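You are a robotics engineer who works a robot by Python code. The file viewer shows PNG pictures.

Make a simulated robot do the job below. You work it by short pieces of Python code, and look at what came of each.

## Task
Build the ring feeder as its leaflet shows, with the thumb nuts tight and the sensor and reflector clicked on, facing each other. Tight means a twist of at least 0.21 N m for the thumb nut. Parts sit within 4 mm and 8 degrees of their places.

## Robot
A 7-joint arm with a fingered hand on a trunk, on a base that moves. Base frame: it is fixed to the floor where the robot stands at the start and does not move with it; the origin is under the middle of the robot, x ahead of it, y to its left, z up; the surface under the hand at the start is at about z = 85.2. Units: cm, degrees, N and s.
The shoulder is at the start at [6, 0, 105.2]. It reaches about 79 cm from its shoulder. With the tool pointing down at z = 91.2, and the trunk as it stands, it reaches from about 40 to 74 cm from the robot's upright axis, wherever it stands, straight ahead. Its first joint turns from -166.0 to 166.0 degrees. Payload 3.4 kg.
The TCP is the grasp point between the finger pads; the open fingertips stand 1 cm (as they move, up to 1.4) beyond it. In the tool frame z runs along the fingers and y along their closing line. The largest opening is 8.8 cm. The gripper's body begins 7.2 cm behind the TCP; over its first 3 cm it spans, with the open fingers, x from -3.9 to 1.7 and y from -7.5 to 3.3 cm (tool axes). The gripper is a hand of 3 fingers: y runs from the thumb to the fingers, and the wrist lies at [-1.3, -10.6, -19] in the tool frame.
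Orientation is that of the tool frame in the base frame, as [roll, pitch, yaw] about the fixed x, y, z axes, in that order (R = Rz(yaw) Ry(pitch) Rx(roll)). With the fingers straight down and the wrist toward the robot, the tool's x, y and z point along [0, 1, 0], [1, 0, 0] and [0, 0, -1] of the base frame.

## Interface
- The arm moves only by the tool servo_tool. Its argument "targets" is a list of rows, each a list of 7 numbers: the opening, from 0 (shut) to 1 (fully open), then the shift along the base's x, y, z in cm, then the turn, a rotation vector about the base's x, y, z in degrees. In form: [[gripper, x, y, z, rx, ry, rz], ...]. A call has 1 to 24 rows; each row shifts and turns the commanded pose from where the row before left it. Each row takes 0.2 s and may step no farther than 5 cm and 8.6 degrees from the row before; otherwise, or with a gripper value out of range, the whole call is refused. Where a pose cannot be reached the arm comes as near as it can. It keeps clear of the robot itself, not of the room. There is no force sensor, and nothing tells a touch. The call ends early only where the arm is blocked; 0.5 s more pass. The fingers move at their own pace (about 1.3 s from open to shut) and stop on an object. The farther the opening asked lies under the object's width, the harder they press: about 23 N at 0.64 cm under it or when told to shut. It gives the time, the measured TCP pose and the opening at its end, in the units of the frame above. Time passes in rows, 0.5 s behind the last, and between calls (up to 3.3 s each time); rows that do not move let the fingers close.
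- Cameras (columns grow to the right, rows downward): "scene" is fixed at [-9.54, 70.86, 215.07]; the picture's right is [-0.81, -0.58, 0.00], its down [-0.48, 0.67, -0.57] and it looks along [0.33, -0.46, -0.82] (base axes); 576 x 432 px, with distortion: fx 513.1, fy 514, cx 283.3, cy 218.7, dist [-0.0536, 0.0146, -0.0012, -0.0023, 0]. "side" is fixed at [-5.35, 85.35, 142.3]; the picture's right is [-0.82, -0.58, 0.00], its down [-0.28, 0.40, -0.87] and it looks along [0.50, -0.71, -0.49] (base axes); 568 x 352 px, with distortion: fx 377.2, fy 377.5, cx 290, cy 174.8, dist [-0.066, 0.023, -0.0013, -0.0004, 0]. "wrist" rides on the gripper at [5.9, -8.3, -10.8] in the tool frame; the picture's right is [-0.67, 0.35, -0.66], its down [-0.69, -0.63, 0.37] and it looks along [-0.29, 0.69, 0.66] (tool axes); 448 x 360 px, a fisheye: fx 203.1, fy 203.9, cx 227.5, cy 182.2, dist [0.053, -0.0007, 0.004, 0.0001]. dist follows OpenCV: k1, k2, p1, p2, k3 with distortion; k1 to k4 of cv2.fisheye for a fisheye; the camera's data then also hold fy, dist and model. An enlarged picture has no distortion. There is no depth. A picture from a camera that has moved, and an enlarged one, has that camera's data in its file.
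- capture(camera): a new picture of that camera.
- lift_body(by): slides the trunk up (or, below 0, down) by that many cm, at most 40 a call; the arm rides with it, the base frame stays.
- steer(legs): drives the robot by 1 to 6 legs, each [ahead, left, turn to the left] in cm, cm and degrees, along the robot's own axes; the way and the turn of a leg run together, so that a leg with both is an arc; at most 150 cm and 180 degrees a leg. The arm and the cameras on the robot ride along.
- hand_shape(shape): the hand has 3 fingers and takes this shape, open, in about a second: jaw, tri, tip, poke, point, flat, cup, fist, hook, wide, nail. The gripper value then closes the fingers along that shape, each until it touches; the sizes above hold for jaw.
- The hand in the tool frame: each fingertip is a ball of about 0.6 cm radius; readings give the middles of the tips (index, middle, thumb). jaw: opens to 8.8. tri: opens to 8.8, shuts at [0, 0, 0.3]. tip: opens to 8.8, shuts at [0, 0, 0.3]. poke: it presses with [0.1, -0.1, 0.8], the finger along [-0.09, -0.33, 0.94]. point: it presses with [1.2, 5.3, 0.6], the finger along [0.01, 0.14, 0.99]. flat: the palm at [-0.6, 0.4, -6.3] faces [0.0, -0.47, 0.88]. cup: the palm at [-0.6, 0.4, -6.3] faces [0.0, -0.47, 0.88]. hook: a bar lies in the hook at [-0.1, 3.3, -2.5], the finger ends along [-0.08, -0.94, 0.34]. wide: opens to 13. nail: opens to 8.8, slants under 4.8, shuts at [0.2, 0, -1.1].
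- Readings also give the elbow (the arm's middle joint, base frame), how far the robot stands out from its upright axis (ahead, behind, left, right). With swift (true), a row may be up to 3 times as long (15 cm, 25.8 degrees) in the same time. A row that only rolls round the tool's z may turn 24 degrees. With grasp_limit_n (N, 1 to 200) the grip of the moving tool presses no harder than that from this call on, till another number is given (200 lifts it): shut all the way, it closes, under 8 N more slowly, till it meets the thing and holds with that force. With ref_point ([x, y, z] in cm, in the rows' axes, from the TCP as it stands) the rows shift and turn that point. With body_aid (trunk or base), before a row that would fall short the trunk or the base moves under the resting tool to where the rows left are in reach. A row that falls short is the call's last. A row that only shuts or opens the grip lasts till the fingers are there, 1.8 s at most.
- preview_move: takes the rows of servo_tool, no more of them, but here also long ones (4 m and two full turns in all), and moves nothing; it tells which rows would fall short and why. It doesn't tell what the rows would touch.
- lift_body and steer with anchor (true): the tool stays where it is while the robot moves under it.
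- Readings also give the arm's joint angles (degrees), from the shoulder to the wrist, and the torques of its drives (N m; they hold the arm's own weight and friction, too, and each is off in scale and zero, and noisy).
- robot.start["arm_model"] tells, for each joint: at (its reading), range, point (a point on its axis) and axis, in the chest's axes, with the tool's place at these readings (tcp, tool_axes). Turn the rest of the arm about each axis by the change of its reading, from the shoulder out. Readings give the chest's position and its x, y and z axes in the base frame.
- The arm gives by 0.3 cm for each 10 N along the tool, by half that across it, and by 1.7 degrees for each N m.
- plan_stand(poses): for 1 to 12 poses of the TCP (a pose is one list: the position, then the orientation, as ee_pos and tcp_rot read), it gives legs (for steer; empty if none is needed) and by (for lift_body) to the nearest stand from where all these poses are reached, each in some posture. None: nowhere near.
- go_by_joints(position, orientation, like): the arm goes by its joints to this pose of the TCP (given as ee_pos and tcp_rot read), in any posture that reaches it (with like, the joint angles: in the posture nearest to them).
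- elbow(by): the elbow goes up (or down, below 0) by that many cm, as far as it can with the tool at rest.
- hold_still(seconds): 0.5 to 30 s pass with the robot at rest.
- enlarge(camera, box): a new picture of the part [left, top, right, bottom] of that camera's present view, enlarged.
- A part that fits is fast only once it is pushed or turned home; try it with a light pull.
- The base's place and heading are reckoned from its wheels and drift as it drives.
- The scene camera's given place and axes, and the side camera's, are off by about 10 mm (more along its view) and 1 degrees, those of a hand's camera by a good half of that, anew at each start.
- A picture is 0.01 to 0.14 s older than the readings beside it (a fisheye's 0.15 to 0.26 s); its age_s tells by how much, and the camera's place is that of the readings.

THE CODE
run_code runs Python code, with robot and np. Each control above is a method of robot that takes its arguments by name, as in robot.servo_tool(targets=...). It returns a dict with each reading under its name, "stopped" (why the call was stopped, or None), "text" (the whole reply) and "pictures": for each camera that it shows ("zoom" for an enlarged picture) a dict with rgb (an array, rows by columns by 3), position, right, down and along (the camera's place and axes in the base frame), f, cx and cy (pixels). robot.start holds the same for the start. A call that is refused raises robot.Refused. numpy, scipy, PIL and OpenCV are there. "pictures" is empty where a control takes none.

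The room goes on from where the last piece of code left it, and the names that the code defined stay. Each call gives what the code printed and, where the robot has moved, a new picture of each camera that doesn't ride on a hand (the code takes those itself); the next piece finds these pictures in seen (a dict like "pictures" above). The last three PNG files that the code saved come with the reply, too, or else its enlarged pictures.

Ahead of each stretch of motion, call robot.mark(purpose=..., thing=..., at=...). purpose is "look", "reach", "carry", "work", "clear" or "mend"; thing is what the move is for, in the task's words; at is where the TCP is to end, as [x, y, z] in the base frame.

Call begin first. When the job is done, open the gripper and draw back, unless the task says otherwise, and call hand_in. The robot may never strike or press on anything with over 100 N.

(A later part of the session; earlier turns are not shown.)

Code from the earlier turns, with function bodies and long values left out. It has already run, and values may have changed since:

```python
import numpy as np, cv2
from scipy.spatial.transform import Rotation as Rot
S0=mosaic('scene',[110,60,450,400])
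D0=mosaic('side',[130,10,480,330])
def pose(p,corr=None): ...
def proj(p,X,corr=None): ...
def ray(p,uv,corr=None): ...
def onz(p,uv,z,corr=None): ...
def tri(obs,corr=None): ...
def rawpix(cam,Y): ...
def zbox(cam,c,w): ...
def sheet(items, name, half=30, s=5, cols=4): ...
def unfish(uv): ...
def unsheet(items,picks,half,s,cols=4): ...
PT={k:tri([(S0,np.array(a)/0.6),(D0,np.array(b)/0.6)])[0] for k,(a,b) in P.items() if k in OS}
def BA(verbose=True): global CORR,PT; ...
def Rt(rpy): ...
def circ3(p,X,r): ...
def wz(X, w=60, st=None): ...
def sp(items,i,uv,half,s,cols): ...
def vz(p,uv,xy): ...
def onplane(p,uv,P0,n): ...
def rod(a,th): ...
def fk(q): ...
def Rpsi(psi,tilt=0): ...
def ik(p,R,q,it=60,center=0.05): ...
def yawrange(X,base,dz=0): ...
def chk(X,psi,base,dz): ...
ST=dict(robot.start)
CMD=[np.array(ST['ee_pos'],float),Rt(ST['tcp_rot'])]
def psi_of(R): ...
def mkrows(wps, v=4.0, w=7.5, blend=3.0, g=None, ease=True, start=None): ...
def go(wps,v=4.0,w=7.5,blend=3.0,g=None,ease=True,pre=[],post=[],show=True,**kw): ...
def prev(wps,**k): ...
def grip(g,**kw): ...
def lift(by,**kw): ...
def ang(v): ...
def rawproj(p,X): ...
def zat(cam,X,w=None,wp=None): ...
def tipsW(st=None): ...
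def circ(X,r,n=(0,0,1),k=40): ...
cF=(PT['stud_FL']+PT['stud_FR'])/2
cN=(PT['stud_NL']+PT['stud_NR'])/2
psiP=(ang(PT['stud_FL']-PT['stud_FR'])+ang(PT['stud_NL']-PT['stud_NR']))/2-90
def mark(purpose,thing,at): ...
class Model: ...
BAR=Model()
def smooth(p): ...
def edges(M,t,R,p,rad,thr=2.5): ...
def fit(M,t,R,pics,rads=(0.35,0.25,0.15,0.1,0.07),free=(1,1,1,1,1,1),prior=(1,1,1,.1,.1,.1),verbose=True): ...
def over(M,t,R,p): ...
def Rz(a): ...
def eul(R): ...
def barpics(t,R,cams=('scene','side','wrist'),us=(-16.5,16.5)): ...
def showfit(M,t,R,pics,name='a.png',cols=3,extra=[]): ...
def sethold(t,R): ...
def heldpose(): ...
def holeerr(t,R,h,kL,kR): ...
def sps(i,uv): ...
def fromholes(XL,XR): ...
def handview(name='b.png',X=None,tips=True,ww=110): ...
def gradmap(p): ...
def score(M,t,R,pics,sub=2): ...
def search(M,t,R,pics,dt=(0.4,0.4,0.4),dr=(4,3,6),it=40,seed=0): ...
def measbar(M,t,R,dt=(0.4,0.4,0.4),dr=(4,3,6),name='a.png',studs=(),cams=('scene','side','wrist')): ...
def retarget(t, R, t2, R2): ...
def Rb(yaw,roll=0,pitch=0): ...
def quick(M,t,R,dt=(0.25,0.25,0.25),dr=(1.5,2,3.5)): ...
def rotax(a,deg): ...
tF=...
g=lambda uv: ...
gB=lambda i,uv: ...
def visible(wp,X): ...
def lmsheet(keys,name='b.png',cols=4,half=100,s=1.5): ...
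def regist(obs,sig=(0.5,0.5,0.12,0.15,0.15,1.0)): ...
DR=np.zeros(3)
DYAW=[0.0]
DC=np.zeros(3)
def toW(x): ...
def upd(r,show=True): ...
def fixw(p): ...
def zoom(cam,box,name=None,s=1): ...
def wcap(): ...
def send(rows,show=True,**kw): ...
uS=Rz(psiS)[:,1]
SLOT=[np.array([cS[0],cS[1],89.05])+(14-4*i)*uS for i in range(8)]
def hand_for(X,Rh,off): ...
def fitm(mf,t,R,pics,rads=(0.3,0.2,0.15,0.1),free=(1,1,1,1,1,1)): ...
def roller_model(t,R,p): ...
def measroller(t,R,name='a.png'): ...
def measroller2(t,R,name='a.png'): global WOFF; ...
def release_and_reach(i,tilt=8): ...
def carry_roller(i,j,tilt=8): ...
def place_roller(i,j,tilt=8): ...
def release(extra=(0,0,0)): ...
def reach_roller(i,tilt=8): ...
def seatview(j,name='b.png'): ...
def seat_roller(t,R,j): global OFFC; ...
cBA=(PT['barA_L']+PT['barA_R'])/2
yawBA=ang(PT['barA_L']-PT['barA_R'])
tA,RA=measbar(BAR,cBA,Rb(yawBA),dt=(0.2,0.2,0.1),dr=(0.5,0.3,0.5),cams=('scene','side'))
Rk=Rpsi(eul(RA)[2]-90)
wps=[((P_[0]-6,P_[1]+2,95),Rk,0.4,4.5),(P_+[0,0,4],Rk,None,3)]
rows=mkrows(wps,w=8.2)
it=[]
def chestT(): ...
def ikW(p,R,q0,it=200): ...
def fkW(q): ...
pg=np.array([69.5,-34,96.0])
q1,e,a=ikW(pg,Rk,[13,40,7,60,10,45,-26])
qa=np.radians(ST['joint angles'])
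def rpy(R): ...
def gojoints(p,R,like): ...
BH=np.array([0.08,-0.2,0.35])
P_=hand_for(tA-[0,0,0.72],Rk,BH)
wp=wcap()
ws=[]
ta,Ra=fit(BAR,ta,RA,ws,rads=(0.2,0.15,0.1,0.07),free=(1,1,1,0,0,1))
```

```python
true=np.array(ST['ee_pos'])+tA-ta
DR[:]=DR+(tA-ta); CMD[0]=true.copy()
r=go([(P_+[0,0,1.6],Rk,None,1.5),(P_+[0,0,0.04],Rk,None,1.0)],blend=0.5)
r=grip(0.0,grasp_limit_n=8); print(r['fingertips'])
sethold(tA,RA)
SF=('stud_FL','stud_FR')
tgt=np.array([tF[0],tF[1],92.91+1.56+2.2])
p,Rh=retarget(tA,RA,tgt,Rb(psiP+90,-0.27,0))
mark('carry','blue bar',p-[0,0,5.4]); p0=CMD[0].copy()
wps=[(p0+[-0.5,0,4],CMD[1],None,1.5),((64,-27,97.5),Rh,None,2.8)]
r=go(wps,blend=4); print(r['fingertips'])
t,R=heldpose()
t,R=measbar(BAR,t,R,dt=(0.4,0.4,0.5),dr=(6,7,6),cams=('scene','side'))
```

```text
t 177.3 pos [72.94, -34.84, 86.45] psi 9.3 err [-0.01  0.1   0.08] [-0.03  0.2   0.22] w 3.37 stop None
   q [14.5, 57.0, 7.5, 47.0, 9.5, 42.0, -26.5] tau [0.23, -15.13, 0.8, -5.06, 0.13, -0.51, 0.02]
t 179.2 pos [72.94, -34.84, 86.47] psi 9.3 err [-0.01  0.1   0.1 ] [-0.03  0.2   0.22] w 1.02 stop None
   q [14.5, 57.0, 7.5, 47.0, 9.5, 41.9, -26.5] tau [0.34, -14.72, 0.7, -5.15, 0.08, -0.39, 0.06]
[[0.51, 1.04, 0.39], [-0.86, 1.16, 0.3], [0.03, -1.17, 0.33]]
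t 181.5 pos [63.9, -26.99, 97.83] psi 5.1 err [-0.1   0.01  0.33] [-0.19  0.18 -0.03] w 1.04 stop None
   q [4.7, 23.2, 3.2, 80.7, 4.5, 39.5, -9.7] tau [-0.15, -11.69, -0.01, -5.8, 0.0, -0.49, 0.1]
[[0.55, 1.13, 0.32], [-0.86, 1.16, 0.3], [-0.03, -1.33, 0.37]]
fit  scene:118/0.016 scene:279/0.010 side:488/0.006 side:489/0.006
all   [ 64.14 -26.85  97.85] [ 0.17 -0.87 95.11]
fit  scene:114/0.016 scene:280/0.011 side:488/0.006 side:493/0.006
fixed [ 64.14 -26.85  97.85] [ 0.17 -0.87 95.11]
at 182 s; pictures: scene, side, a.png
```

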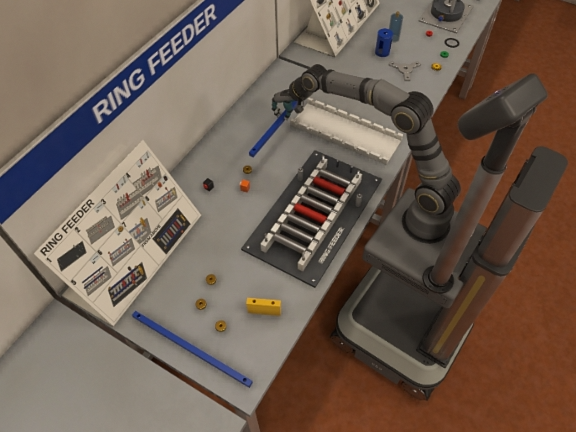

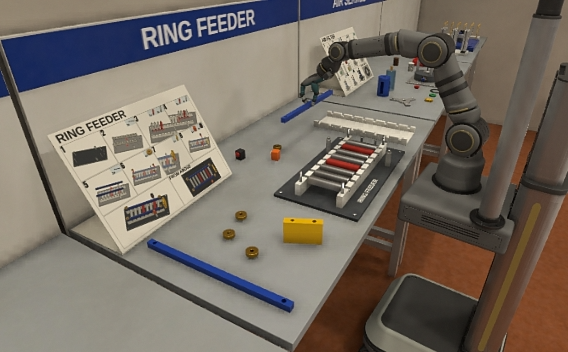

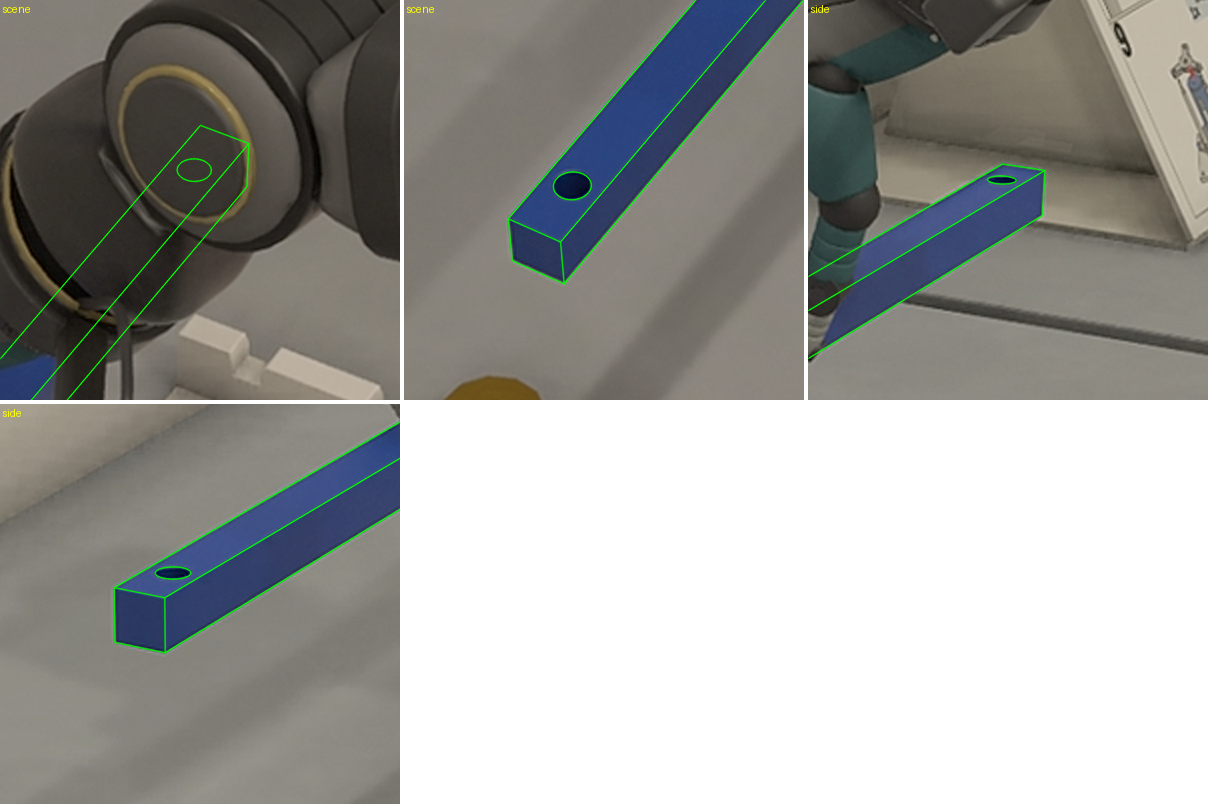

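```python
tgt=np.array([cF[0],cF[1],92.91+1.56+0.9])
p,Rh=retarget(t,R,tgt+[-0.2,-0.15,0],Rb(psiP+90,-0.2,0.3))
r=go([(p+[2,-2,1.5],Rh,None,3.2),(p,Rh,None,1.3)],w=2,post=[[0]*7]*2); print(r['fingertips'])
t,R=measbar(BAR,tgt,Rb(psiP+90,0,0.3),dt=(0.5,0.5,0.5),dr=(3,3,3),studs=SF,cams=('scene','side'))
holeerr(t,R,1.56,*SF)
```

```text
t 184.4 pos [44.64, -7.04, 95.33] psi 5.0 err [0.09 0.07 0.31] [-0.02  0.27 -0.15] w 1.04 stop None
   q [-20.7, -4.5, 15.1, 119.8, -31.3, 36.3, 51.7] tau [0.25, -6.09, -0.11, -5.58, -0.18, -0.39, 0.03]
[[0.55, 1.13, 0.32], [-0.86, 1.16, 0.3], [-0.03, -1.33, 0.37]]
fit  scene:68/0.020 scene:247/0.005 side:340/0.008 side:312/0.006
all   [44.82 -7.03 95.35] [-0.17 -0.04 95.1 ]
fit  scene:65/0.020 scene:246/0.005 side:342/0.009 side:311/0.005
fixed [44.82 -7.03 95.35] [-0.17 -0.04 95.1 ]
stud - hole bottom: L [ 0.05  0.21 -0.89] R [ 0.06  0.24 -0.87]
at 184 s; pictures: scene, side, a.png
```

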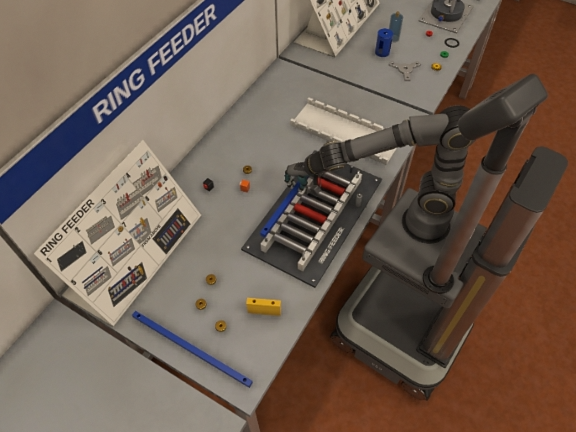

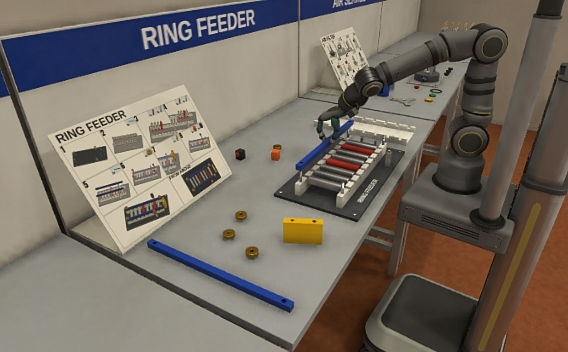

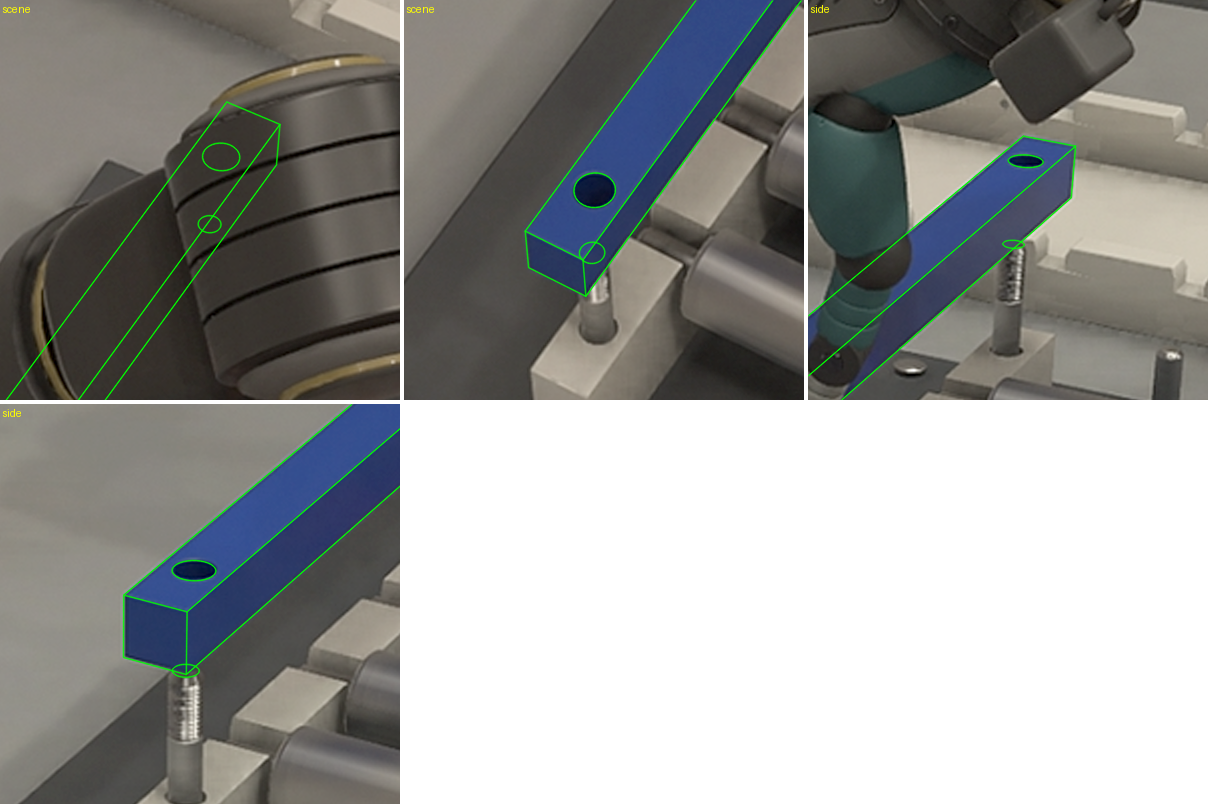

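```python
p0=CMD[0].copy(); Rh=CMD[1].copy()
r=go([(p0+[0.055,0.225,-0.4],Rh,None,0.3),(p0+[0.055,0.225,-2.05],Rh,None,0.4)],blend=0.05,ease=False,post=[[0]*7]); print(r['fingertips'])
t,R=measbar(BAR,t+[0.05,0.22,-2.05],R,dt=(0.3,0.3,0.6),dr=(2,3,1),studs=SF,cams=('scene','side'))
holeerr(t,R,1.56,*SF)
```

```text
t 186.3 pos [44.51, -6.86, 93.04] psi 5.0 err [-0.09  0.03  0.07] [-0.03  0.37 -0.15] w 1.04 stop None
   q [-20.6, -2.3, 15.9, 121.7, -35.7, 33.4, 56.9] tau [0.21, -6.88, 0.05, -5.85, -0.15, -0.47, 0.07]
[[0.55, 1.13, 0.32], [-0.86, 1.16, 0.3], [-0.03, -1.33, 0.37]]
fit  scene:79/0.018 scene:253/0.006 side:325/0.010 side:306/0.008
all   [44.85 -6.79 93.2 ] [-0.06  0.24 95.19]
fit  scene:80/0.018 scene:254/0.005 side:326/0.010 side:306/0.008
fixed [44.85 -6.79 93.2 ] [-0.07  0.24 95.19]
stud - hole bottom: L [ 0.06 -0.03  1.34] R [ 0.01 -0.    1.2 ]
at 186 s; pictures: scene, side, a.png
```

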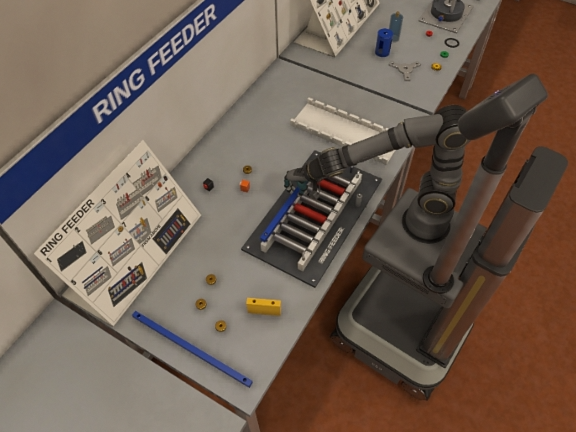

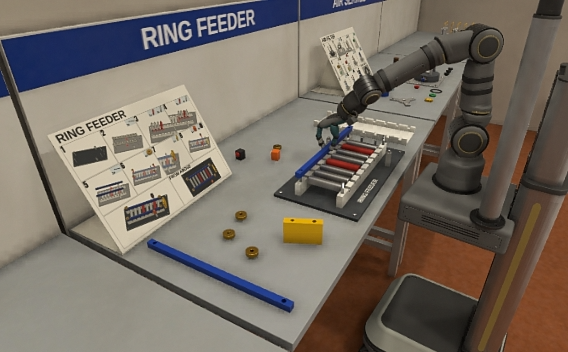

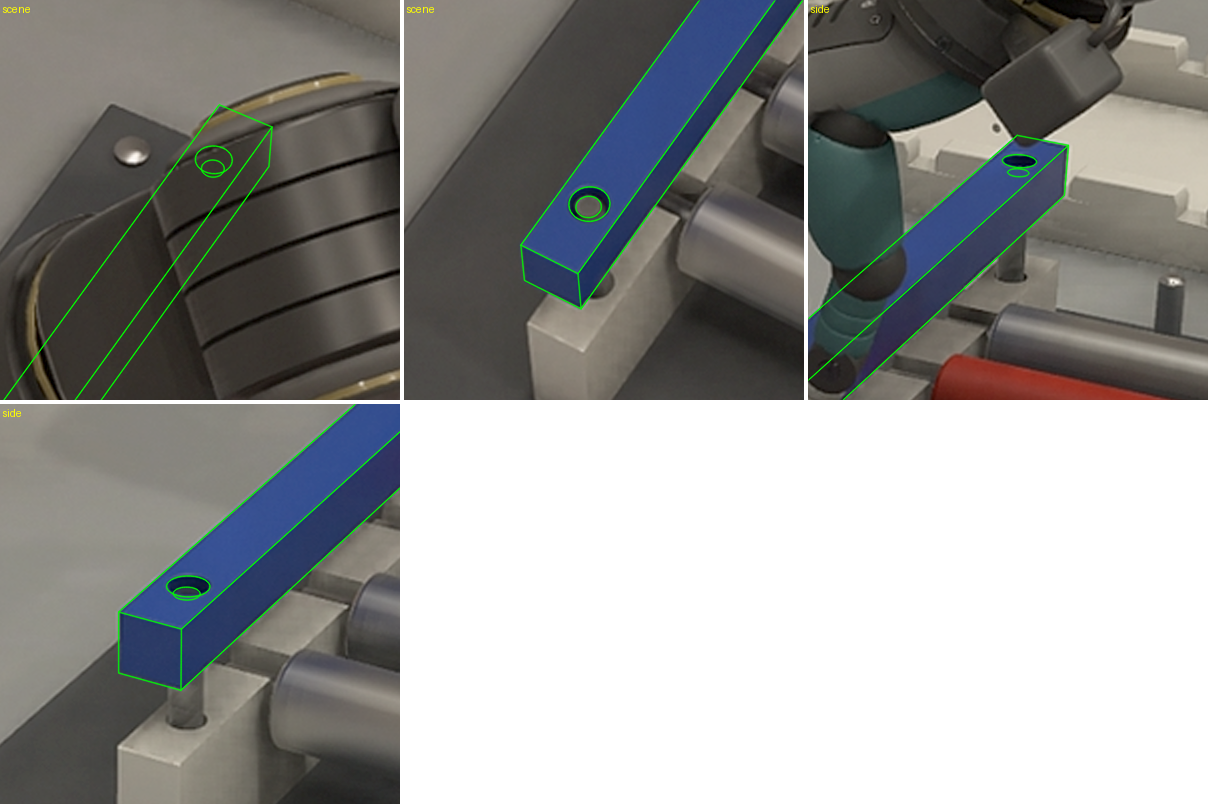

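```python
p0=CMD[0].copy(); Rh=CMD[1].copy()
r=go([(p0+[0.03,-0.015,-0.1],Rh,None,0.2),(p0+[0.03,-0.015,-0.85],Rh,None,0.3)],blend=0.02,ease=False); print(r['fingertips'])
t,R=measbar(BAR,t+[0.03,0,-0.8],R,dt=(0.2,0.2,0.5),dr=(2,3,0.6),studs=SF,cams=('scene','side'))
eL,eR=holeerr(t,R,1.56,*SF)
if min(eL[2],eR[2])>1.8:
    p0=CMD[0].copy(); e=(eL+eR)/2
    r=go([(p0+[e[0]*0.5,e[1]*0.5,91.23-t[2]-0.12],Rh)],v=0.4); print(r['fingertips'])
    t,R=measbar(BAR,np.array([cF[0],cF[1],91.3]),R,dt=(0.2,0.2,0.4),dr=(2,2,0.6),studs=SF,cams=('scene','side'))
    eL,eR=holeerr(t,R,1.56,*SF)
```

```text
t 187.3 pos [44.54, -6.8, 92.55] psi 4.91 err [-0.09  0.1   0.43] [ 0.2  -0.01 -0.24] w 1.09 stop None
   q [-20.5, -1.6, 16.0, 122.2, -37.0, 32.5, 58.3] tau [0.03, -3.45, 0.31, -2.77, -0.02, -0.15, 0.09]
[[0.55, 1.13, 0.32], [-0.86, 1.16, 0.3], [-0.03, -1.33, 0.37]]
fit  scene:83/0.019 scene:242/0.005 side:332/0.008 side:287/0.006
all   [44.89 -6.77 92.83] [-0.39  0.02 95.36]
fit  scene:84/0.021 scene:242/0.005 side:332/0.007 side:285/0.006
fixed [44.89 -6.77 92.83] [-0.38  0.02 95.35]
stud - hole bottom: L [ 0.05 -0.04  1.64] R [-0.09 -0.03  1.62]
at 187 s; pictures: scene, side, a.png
```

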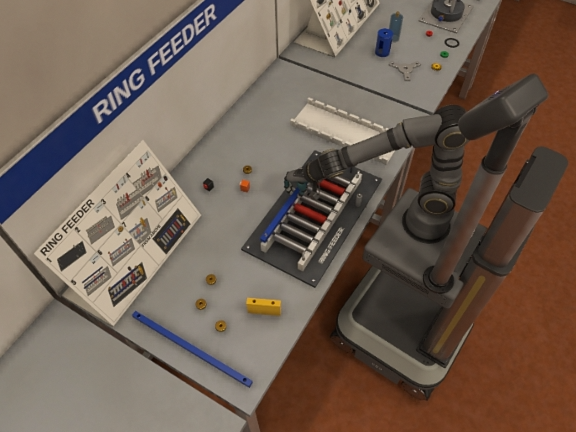

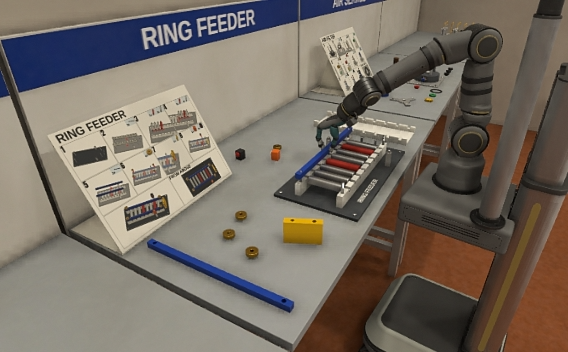

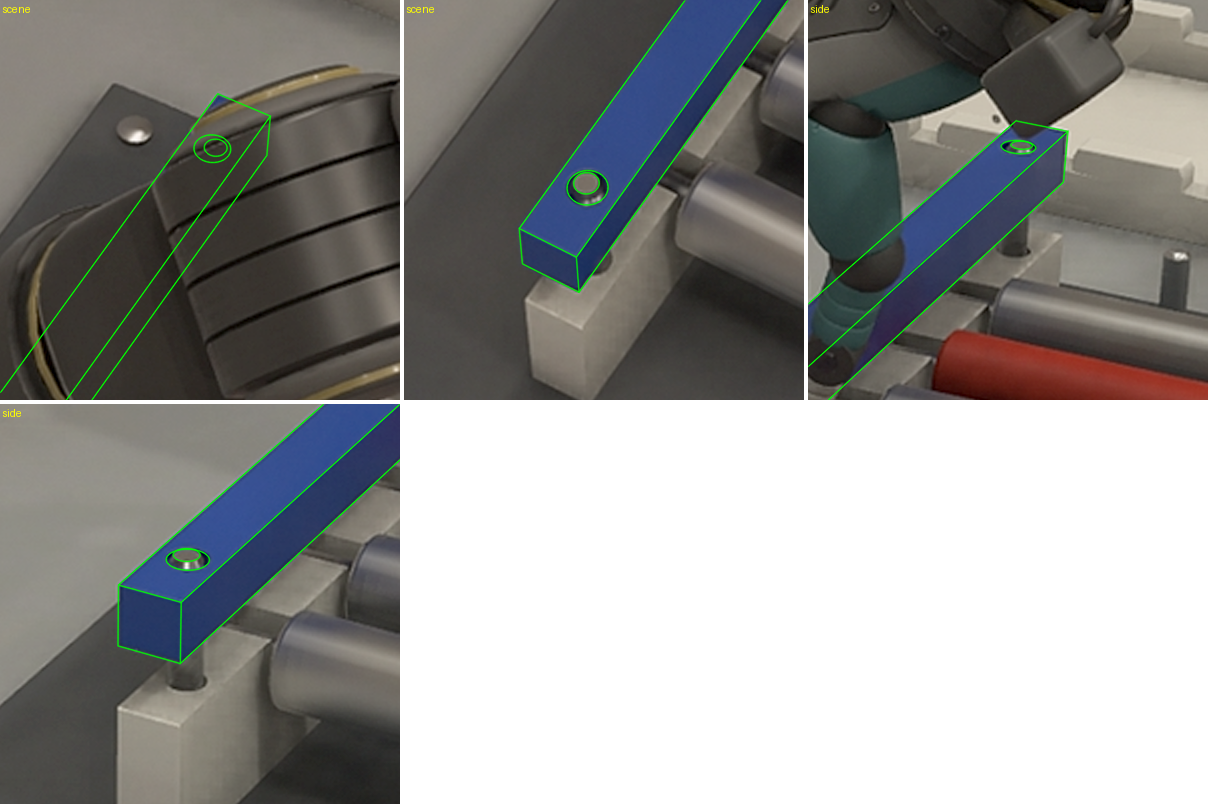

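```python
p0=CMD[0].copy(); Rh=Rz(-0.22)@CMD[1]
r=go([(p0+[0,0,0.6],CMD[1],None,0.4),(p0+[-0.025,-0.035,0.62],Rh,None,0.05)],blend=0.01,ease=False,post=[[0]*7]); print(r['fingertips'])
t,R=measbar(BAR,t+[0.0,0,0.1],R,dt=(0.15,0.15,0.3),dr=(2,3,0.6),studs=SF,cams=('scene','side'))
eL,eR=holeerr(t,R,1.56,*SF)
```

```text
t 188.2 pos [44.55, -6.85, 92.9] psi 5.0 err [-0.06  0.09  0.16] [-0.02  0.27  0.07] w 1.14 stop None
   q [-20.5, -2.0, 15.9, 121.9, -36.1, 33.1, 57.3] tau [0.22, -6.79, 0.07, -5.38, -0.23, -0.37, 0.05]
[[0.55, 1.13, 0.32], [-0.86, 1.16, 0.3], [-0.04, -1.22, 0.21]]
fit  scene:82/0.014 scene:250/0.005 side:325/0.008 side:295/0.007
all   [44.94 -6.78 92.99] [ 0.8  -0.1  95.41]
fit  scene:83/0.015 scene:250/0.005 side:326/0.008 side:297/0.007
fixed [44.94 -6.78 92.99] [ 0.79 -0.1  95.41]
stud - hole bottom: L [ 0.05 -0.03  1.45] R [-0.12 -0.02  1.5 ]
at 188 s; pictures: scene, side, a.png
```

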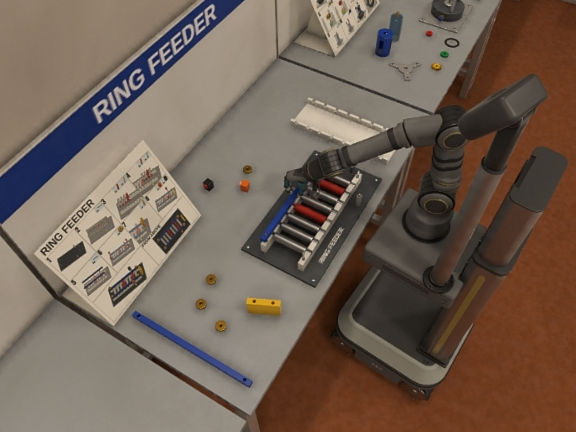

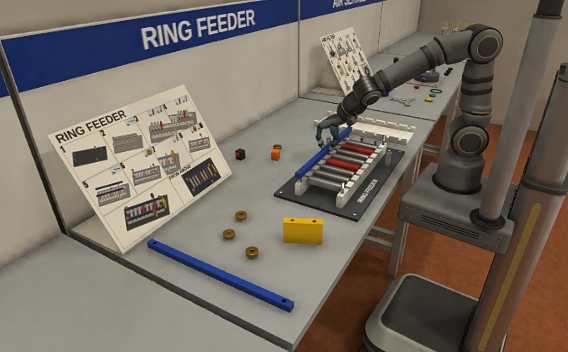

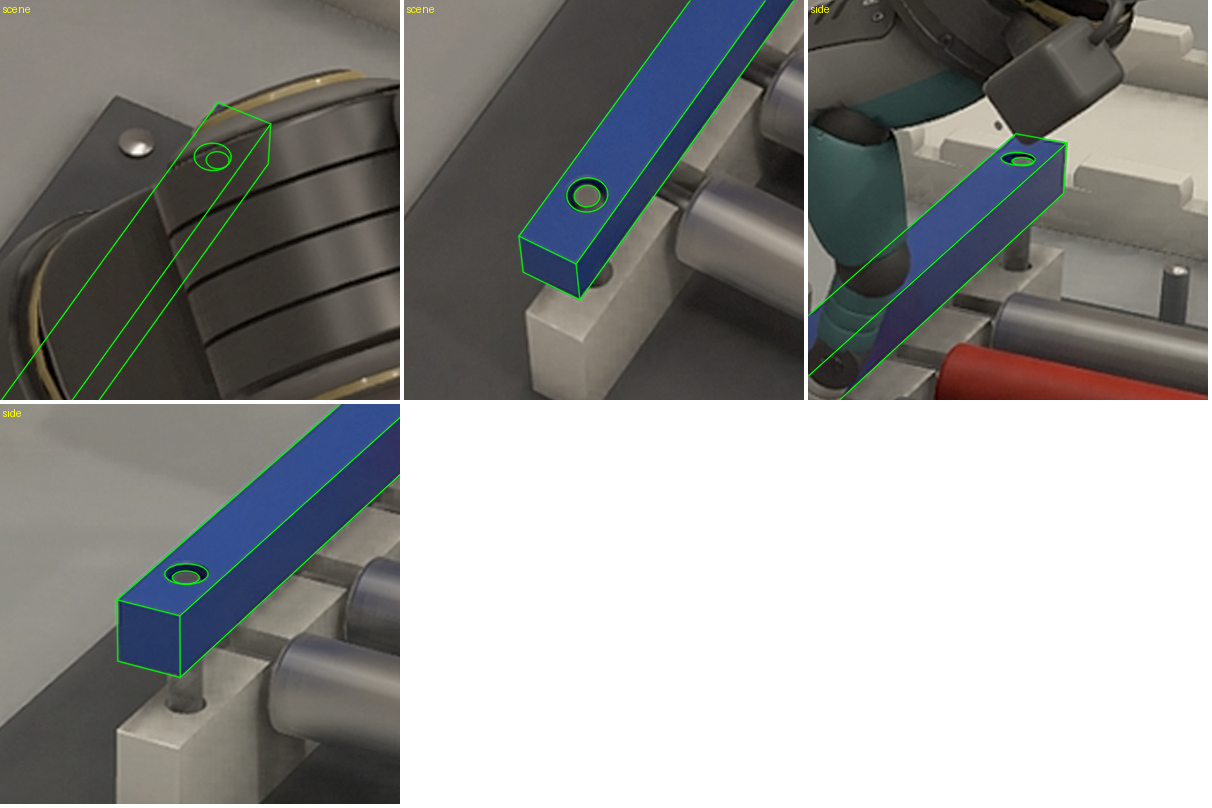

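```python
def wiggle(a=0.13,dz=(0.25,0.1,0.1,0.15,0.15,0.15),dyaw=0):
    xs=np.array([0,-a,-a*0.2,a,a*0.2,0]); dx=np.diff(np.concatenate([[0],xs])); n=Rz(psiP)[:,0]
    rows=[[0,dx[i]*n[0],dx[i]*n[1],-dz[i],0,0,dyaw if i==0 else 0] for i in range(6)]
    return send(rows)
r=wiggle(dyaw=-0.45); print(r['fingertips'])
t,R=measbar(BAR,t+[0.0,0,-0.7],R,dt=(0.15,0.15,0.5),dr=(2,3,0.6),studs=SF,cams=('scene','side'))
eL,eR=holeerr(t,R,1.56,*SF)
```

```text
t 189.8 pos [44.52, -6.85, 91.87] psi 4.41 err [-0.09  0.09  0.03] [-0.1   0.06 -0.08] w 1.15 stop None
   q [-20.5, -1.1, 16.2, 122.8, -38.7, 32.2, 60.6] tau [0.11, -6.09, 0.22, -4.95, -0.32, -0.41, 0.11]
[[0.55, 1.13, 0.32], [-0.86, 1.16, 0.3], [-0.04, -1.22, 0.21]]
fit  scene:83/0.020 scene:239/0.004 side:289/0.008 side:232/0.006
all   [44.91 -6.78 92.15] [ 0.87 -0.1  95.05]
fit  scene:81/0.018 scene:238/0.004 side:289/0.008 side:231/0.006
fixed [44.91 -6.79 92.15] [ 0.87 -0.1  95.05]
stud - hole bottom: L [-0.02 -0.04  2.29] R [ 0.02 -0.01  2.34]
at 190 s; pictures: scene, side, a.png
```

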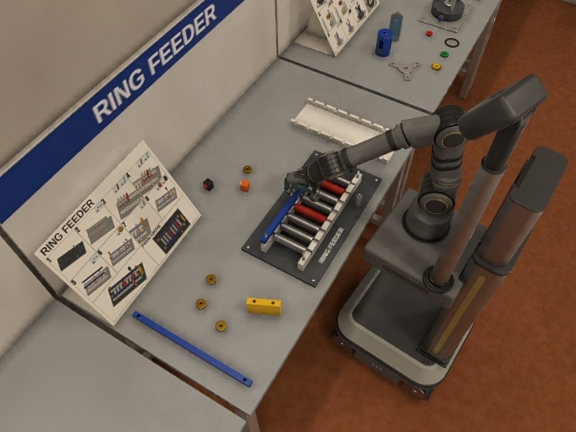

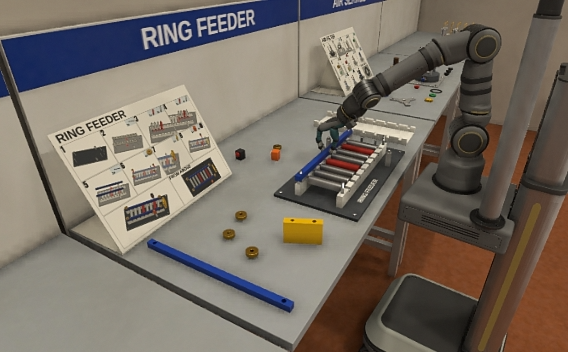

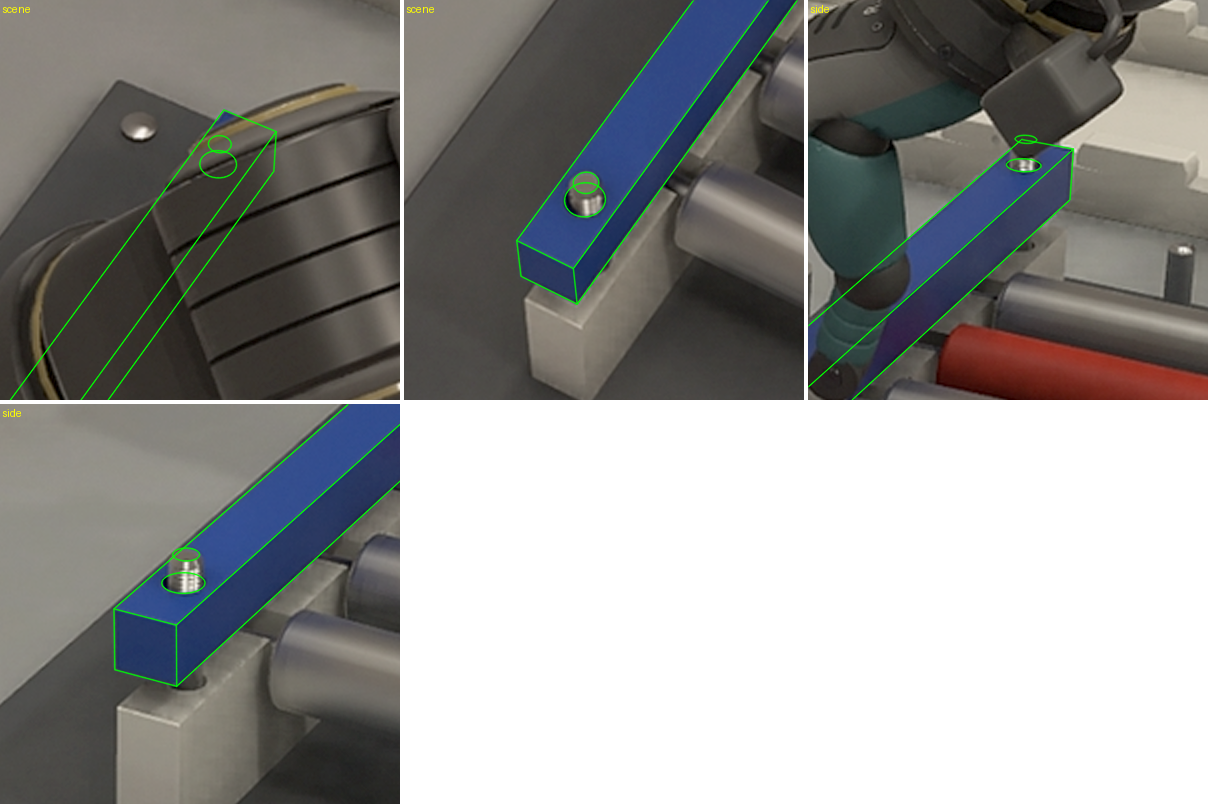

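```python
p0=CMD[0].copy()
r=go([(p0+[0,-0.02,-1.0],CMD[1])],v=0.4); 
t,R=measbar(BAR,np.array([cF[0],cF[1],91.25]),R,dt=(0.15,0.15,0.3),dr=(2,1,0.5),studs=SF,cams=('scene','side'),name=None)
assert t[2]<91.35
p0=CMD[0].copy(); mark('clear','blue bar',(p0[0],p0[1],99))
r=grip(0.4,show=False)
r=go([((p0[0],p0[1],94),CMD[1],None,2.5),((p0[0],p0[1]+3,99),Rpsi(25))],w=7)
cBB=(PT['barB_F']+PT['barB_N'])/2
mark('reach','second blue bar',(cBB[0],cBB[1],86.4))
before=dict(ST)
r=robot.steer(legs=[[-3.3,26.0,0]]); print(r['text']); r=upd(r,False)
tBF,RBF=measbar(BAR,np.array([cF[0],cF[1],91.25]),R,dt=(0.15,0.15,0.2),dr=(1,1,0.5),studs=SF,cams=('scene','side'))
itL=lmsheet(['nut2','nut3','nut4','barB_F','stud_FL','stud_FR','scr_FL','nut1','postF','stopF','scr_FR'])
```

```text
t 190.9 pos [44.58, -6.81, 91.15] psi 4.41 err [-0.03  0.15  0.31] [-0.1   0.06 -0.08] w 1.14 stop None
   q [-20.5, -0.1, 16.3, 123.5, -41.0, 31.0, 63.1] tau [0.19, -5.39, 0.16, -4.24, -0.25, -0.27, 0.1]
fit  scene:92/0.021 scene:231/0.005 side:297/0.012 side:281/0.007
all   [44.91 -6.82 91.26] [ 0.35  0.04 95.01]
fit  scene:96/0.021 scene:234/0.005 side:298/0.012 side:279/0.007
fixed [44.91 -6.82 91.26] [ 0.37  0.04 95.01]
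t 193.9 pos [44.55, -3.75, 99.31] psi 24.9 err [-0.06  0.21  0.31] [-0.09 -0.04 -0.1 ] w 3.39 stop None
   q [-23.0, -4.8, 10.5, 112.5, -7.9, 35.9, 13.9] tau [-0.17, -5.57, -0.38, -5.47, -0.02, -0.41, 0.05]
time_s: 196.0
ee_pos: [41.77, 22.28, 99.17]
tcp_rot: [-179.9, 0.1, 114.8]
width: 3.39
shape: jaw
fingertips: [[0.5, 2.41, 0.35], [-1.03, 2.29, 0.3], [-0.08, -2.37, 0.26]]
joint angles: [-23.0, -4.7, 10.5, 112.5, -7.9, 35.9, 14.0]
joint torques: [0.03, -5.75, 0.05, -5.4, -0.09, -0.48, 0.08]
elbow: [6.99, -0.17, 124.37]
trunk travel left (down, up): [-45.6, 13.4]
robot x, y, heading: [0.13, -1.38, 0.1]
stands out: [47.1, 24.5, 26.6, 24.8]
chest position: [0.3, -1.06, 98.17]
chest axes: [[1.0, 0.003, 0.0005], [-0.003, 1.0, -0.001], [-0.0005, 0.001, 1.0]]
fit  scene:238/0.006 scene:109/0.021 side:351/0.009 side:297/0.008
all   [44.87 -6.81 91.26] [-0.61  0.04 95.  ]
fit  scene:240/0.006 scene:113/0.020 side:350/0.009 side:296/0.008
fixed [44.87 -6.81 91.26] [-0.6   0.05 94.99]
at 196 s; pictures: scene, side, a.png, b.png
```

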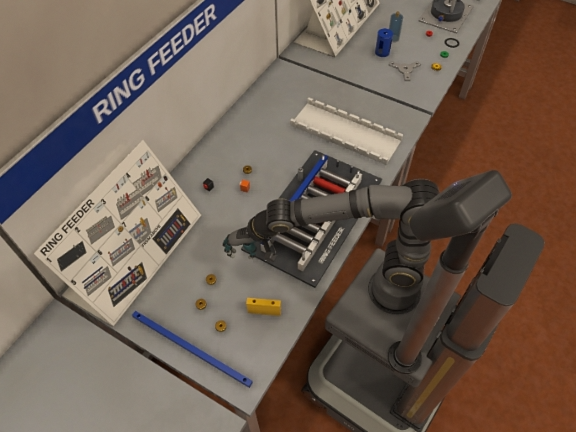

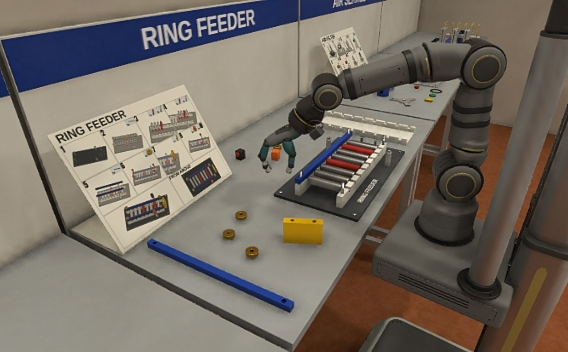

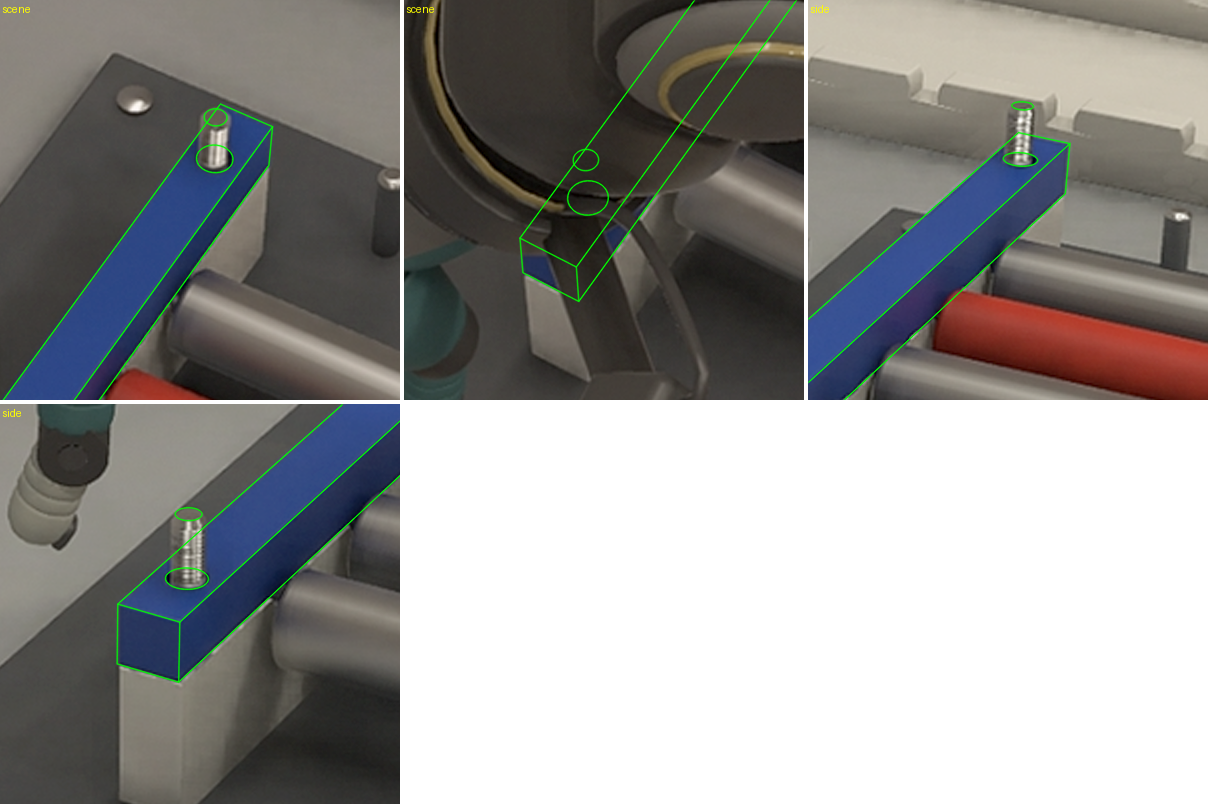

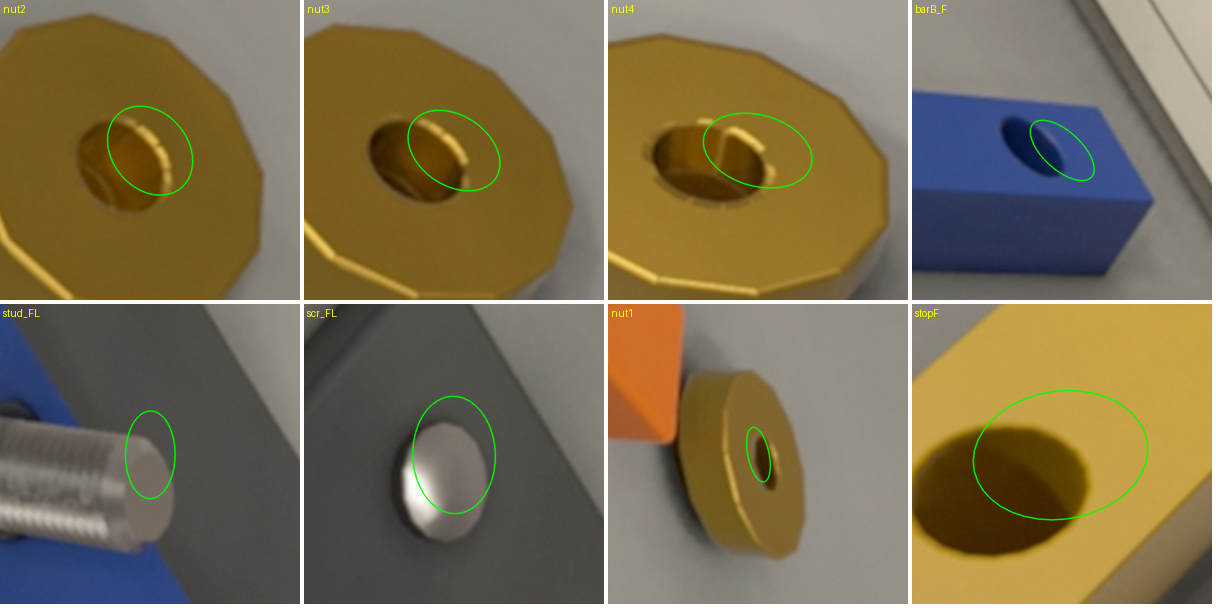

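```python
o=unsheet(itL,{'nut2':(124,165),'nut3':(418,159),'nut4':(711,162),'barB_F':(1033,147),'stud_FL':(149,497),'scr_FL':(443,482),'nut1':(768,462),'stopF':(999,490)},75,2,4)
x=regist(o)
true=np.array(ST['ee_pos'])+x[:3]; DR[:]=DR+x[:3]; CMD[0]=true.copy(); CMD[1]=Rpsi(psi_of(Rt(ST['tcp_rot']))+x[5]); print(true,DR)
tB,RB=fit(BAR,cBB,Rb(ang(PT['barB_N']-PT['barB_F'])),[S0,D0]); print(tB,eul(RB))
psiBB=(eul(RB)[2]-90)%360; Rk=Rpsi(psiBB); BH=np.array([0.05,-0.1,0.35]); P_=hand_for(tB-[0,0,0.70],Rk,BH); print(P_,psiBB)
wps=[((P_[0],P_[1],98.3),Rk)]
rows=mkrows(wps,w=8.2); print(robot.preview_move(targets=rows)['text'])
r=send(rows)
r=lift(-8)
```

```text
shift [ 0.37  0.05 -0.1 ] rot [ 0.21  0.01 -0.29] res [0.07 0.21 0.28 0.5  0.58 0.56 0.49 0.18]
[41.78 21.99 99.15] [ 0.01 -0.28 -0.02]
fit  scene:550/0.007 side:552/0.006
[41.15 46.56 86.67] [  -0.5    -0.03 -174.69]
[41.19 46.67 86.32] 95.30584089801044
every row is in reach
fingertips at the last pose, as now bent (base frame): [[40.4, 49.3, 98.0], [41.9, 49.4, 98.0], [41.4, 44.6, 98.0]]
t 198.5 pos [41.19, 46.84, 98.35] psi 95.4 err [0.   0.17 0.05] [-0.21  0.08  0.09] w 3.39 stop None
   q [-36.4, 51.3, 24.8, 37.5, 7.7, 67.8, -48.5] tau [-0.01, -13.87, 1.35, -4.49, 0.21, -0.34, 0.1]
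t 200.2 pos [41.1, 46.63, 90.27] psi 95.3 err [-0.09 -0.04 -0.03] [-0.2  -0.02 -0.01] w 3.39 stop None
   q [-36.5, 51.1, 24.4, 37.6, 8.1, 67.8, -48.5] tau [-0.31, -13.4, 1.47, -5.05, 0.24, -0.24, 0.04]
at 200 s; pictures: scene, side
```

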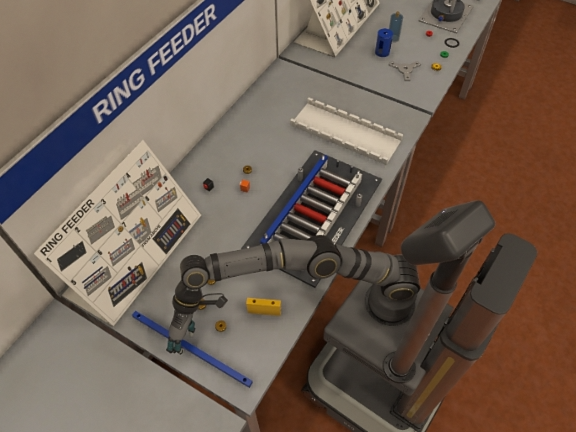

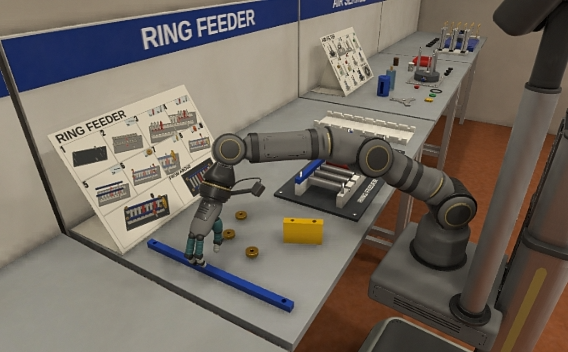

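```python
def wristreg(M,t0,R0,Xs,w=75,name='a.png'):
    wp=wcap(); ws=[]
    for X in Xs:
        p=zat('wrist',X,w,wp); p['X']=X; ws.append(p)
    ta,_=search(M,t0,R0,ws,dt=(0.5,0.5,0.4),dr=(1e-3,1e-3,1e-3),it=20)
    ta,Ra=fit(M,ta,R0,ws,rads=(0.2,0.15,0.1,0.07),free=(1,1,1,0,0,1)); true=np.array(ST['ee_pos'])+t0-ta
    print('apparent',ta,eul(Ra),'true hand',true,'CMD',CMD[0])
    showfit(M,ta,Ra,ws,name,cols=4); return true,t0-ta,eul(Ra)[2]-eul(R0)[2]
true,d,dyaw=wristreg(BAR,tB,RB,[tB+RB@[u,0,-0.7] for u in (-16,-8,8,16)])
assert np.abs(d).max()<0.6
DR[:]=DR+d; CMD[0]=true.copy()
r=go([(P_+[0,0,1.8],Rk,None,1.5),(P_+[0,0,0.03],Rk,None,1.0)],blend=0.5)
r=grip(0.0,grasp_limit_n=8); print(r['fingertips'])
sethold(tB,RB)
tgt=np.array([cN[0],cN[1],92.91+1.56+0.9])
p,Rh=retarget(tB,RB,tgt,Rb(psiP+90,-0.4,0)); mark('carry','second blue bar',p-[0,0,4.1]); p0=CMD[0].copy()
wps=[(p0+[-0.3,-0.3,3.5],CMD[1],None,1.5),((38,38,97),Rpsi(80),None,2.8)]
r=go(wps,blend=3,w=5); print(r['fingertips'])
t,R=heldpose()
t,R=measbar(BAR,t,R,dt=(0.4,0.4,0.5),dr=(6,7,6),cams=('scene','side'),name='b.png')
```

```text
fit  wrist:175/0.009 wrist:142/0.008 wrist:93/0.007 wrist:141/0.009
apparent [41.05 46.48 86.59] [  -0.5    -0.03 -174.31] true hand [41.2  46.71 90.36] CMD [41.19 46.67 90.3 ]
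t 201.6 pos [41.15, 46.77, 86.27] psi 95.3 err [-0.04  0.1  -0.08] [-0.2  -0.02 -0.01] w 3.39 stop None
   q [-33.9, 49.6, 25.3, 48.4, 9.1, 59.5, -51.5] tau [0.56, -14.13, 2.06, -4.86, 0.34, -0.36, 0.02]
t 203.3 pos [41.14, 46.77, 86.25] psi 95.3 err [-0.05  0.1  -0.1 ] [-0.2  -0.02 -0.01] w 1.14 stop None
   q [-33.9, 49.6, 25.3, 48.4, 9.1, 59.5, -51.5] tau [0.14, -13.66, 1.89, -5.09, 0.31, -0.35, 0.07]
[[0.5, 1.15, 0.35], [-1.03, 1.16, 0.33], [-0.06, -1.36, 0.25]]
t 205.5 pos [38.15, 38.03, 97.12] psi 80.4 err [0.15 0.03 0.12] [-0.18  0.13  0.4 ] w 1.14 stop None
   q [-24.1, 19.3, 24.5, 74.4, 14.6, 57.7, -39.5] tau [0.28, -9.7, 1.08, -5.75, 0.26, -0.36, 0.03]
[[0.5, 1.15, 0.35], [-0.98, 1.04, 0.35], [0.03, -1.26, 0.3]]
fit  scene:198/0.009 scene:243/0.010 side:218/0.008 side:219/0.005
all   [37.89 38.2  97.35] [  0.11   2.42 170.11]
fit  scene:197/0.009 scene:242/0.008 side:214/0.008 side:218/0.005
fixed [37.89 38.2  97.35] [  0.11   2.42 170.11]
at 205 s; pictures: scene, side, a.png, b.png
```

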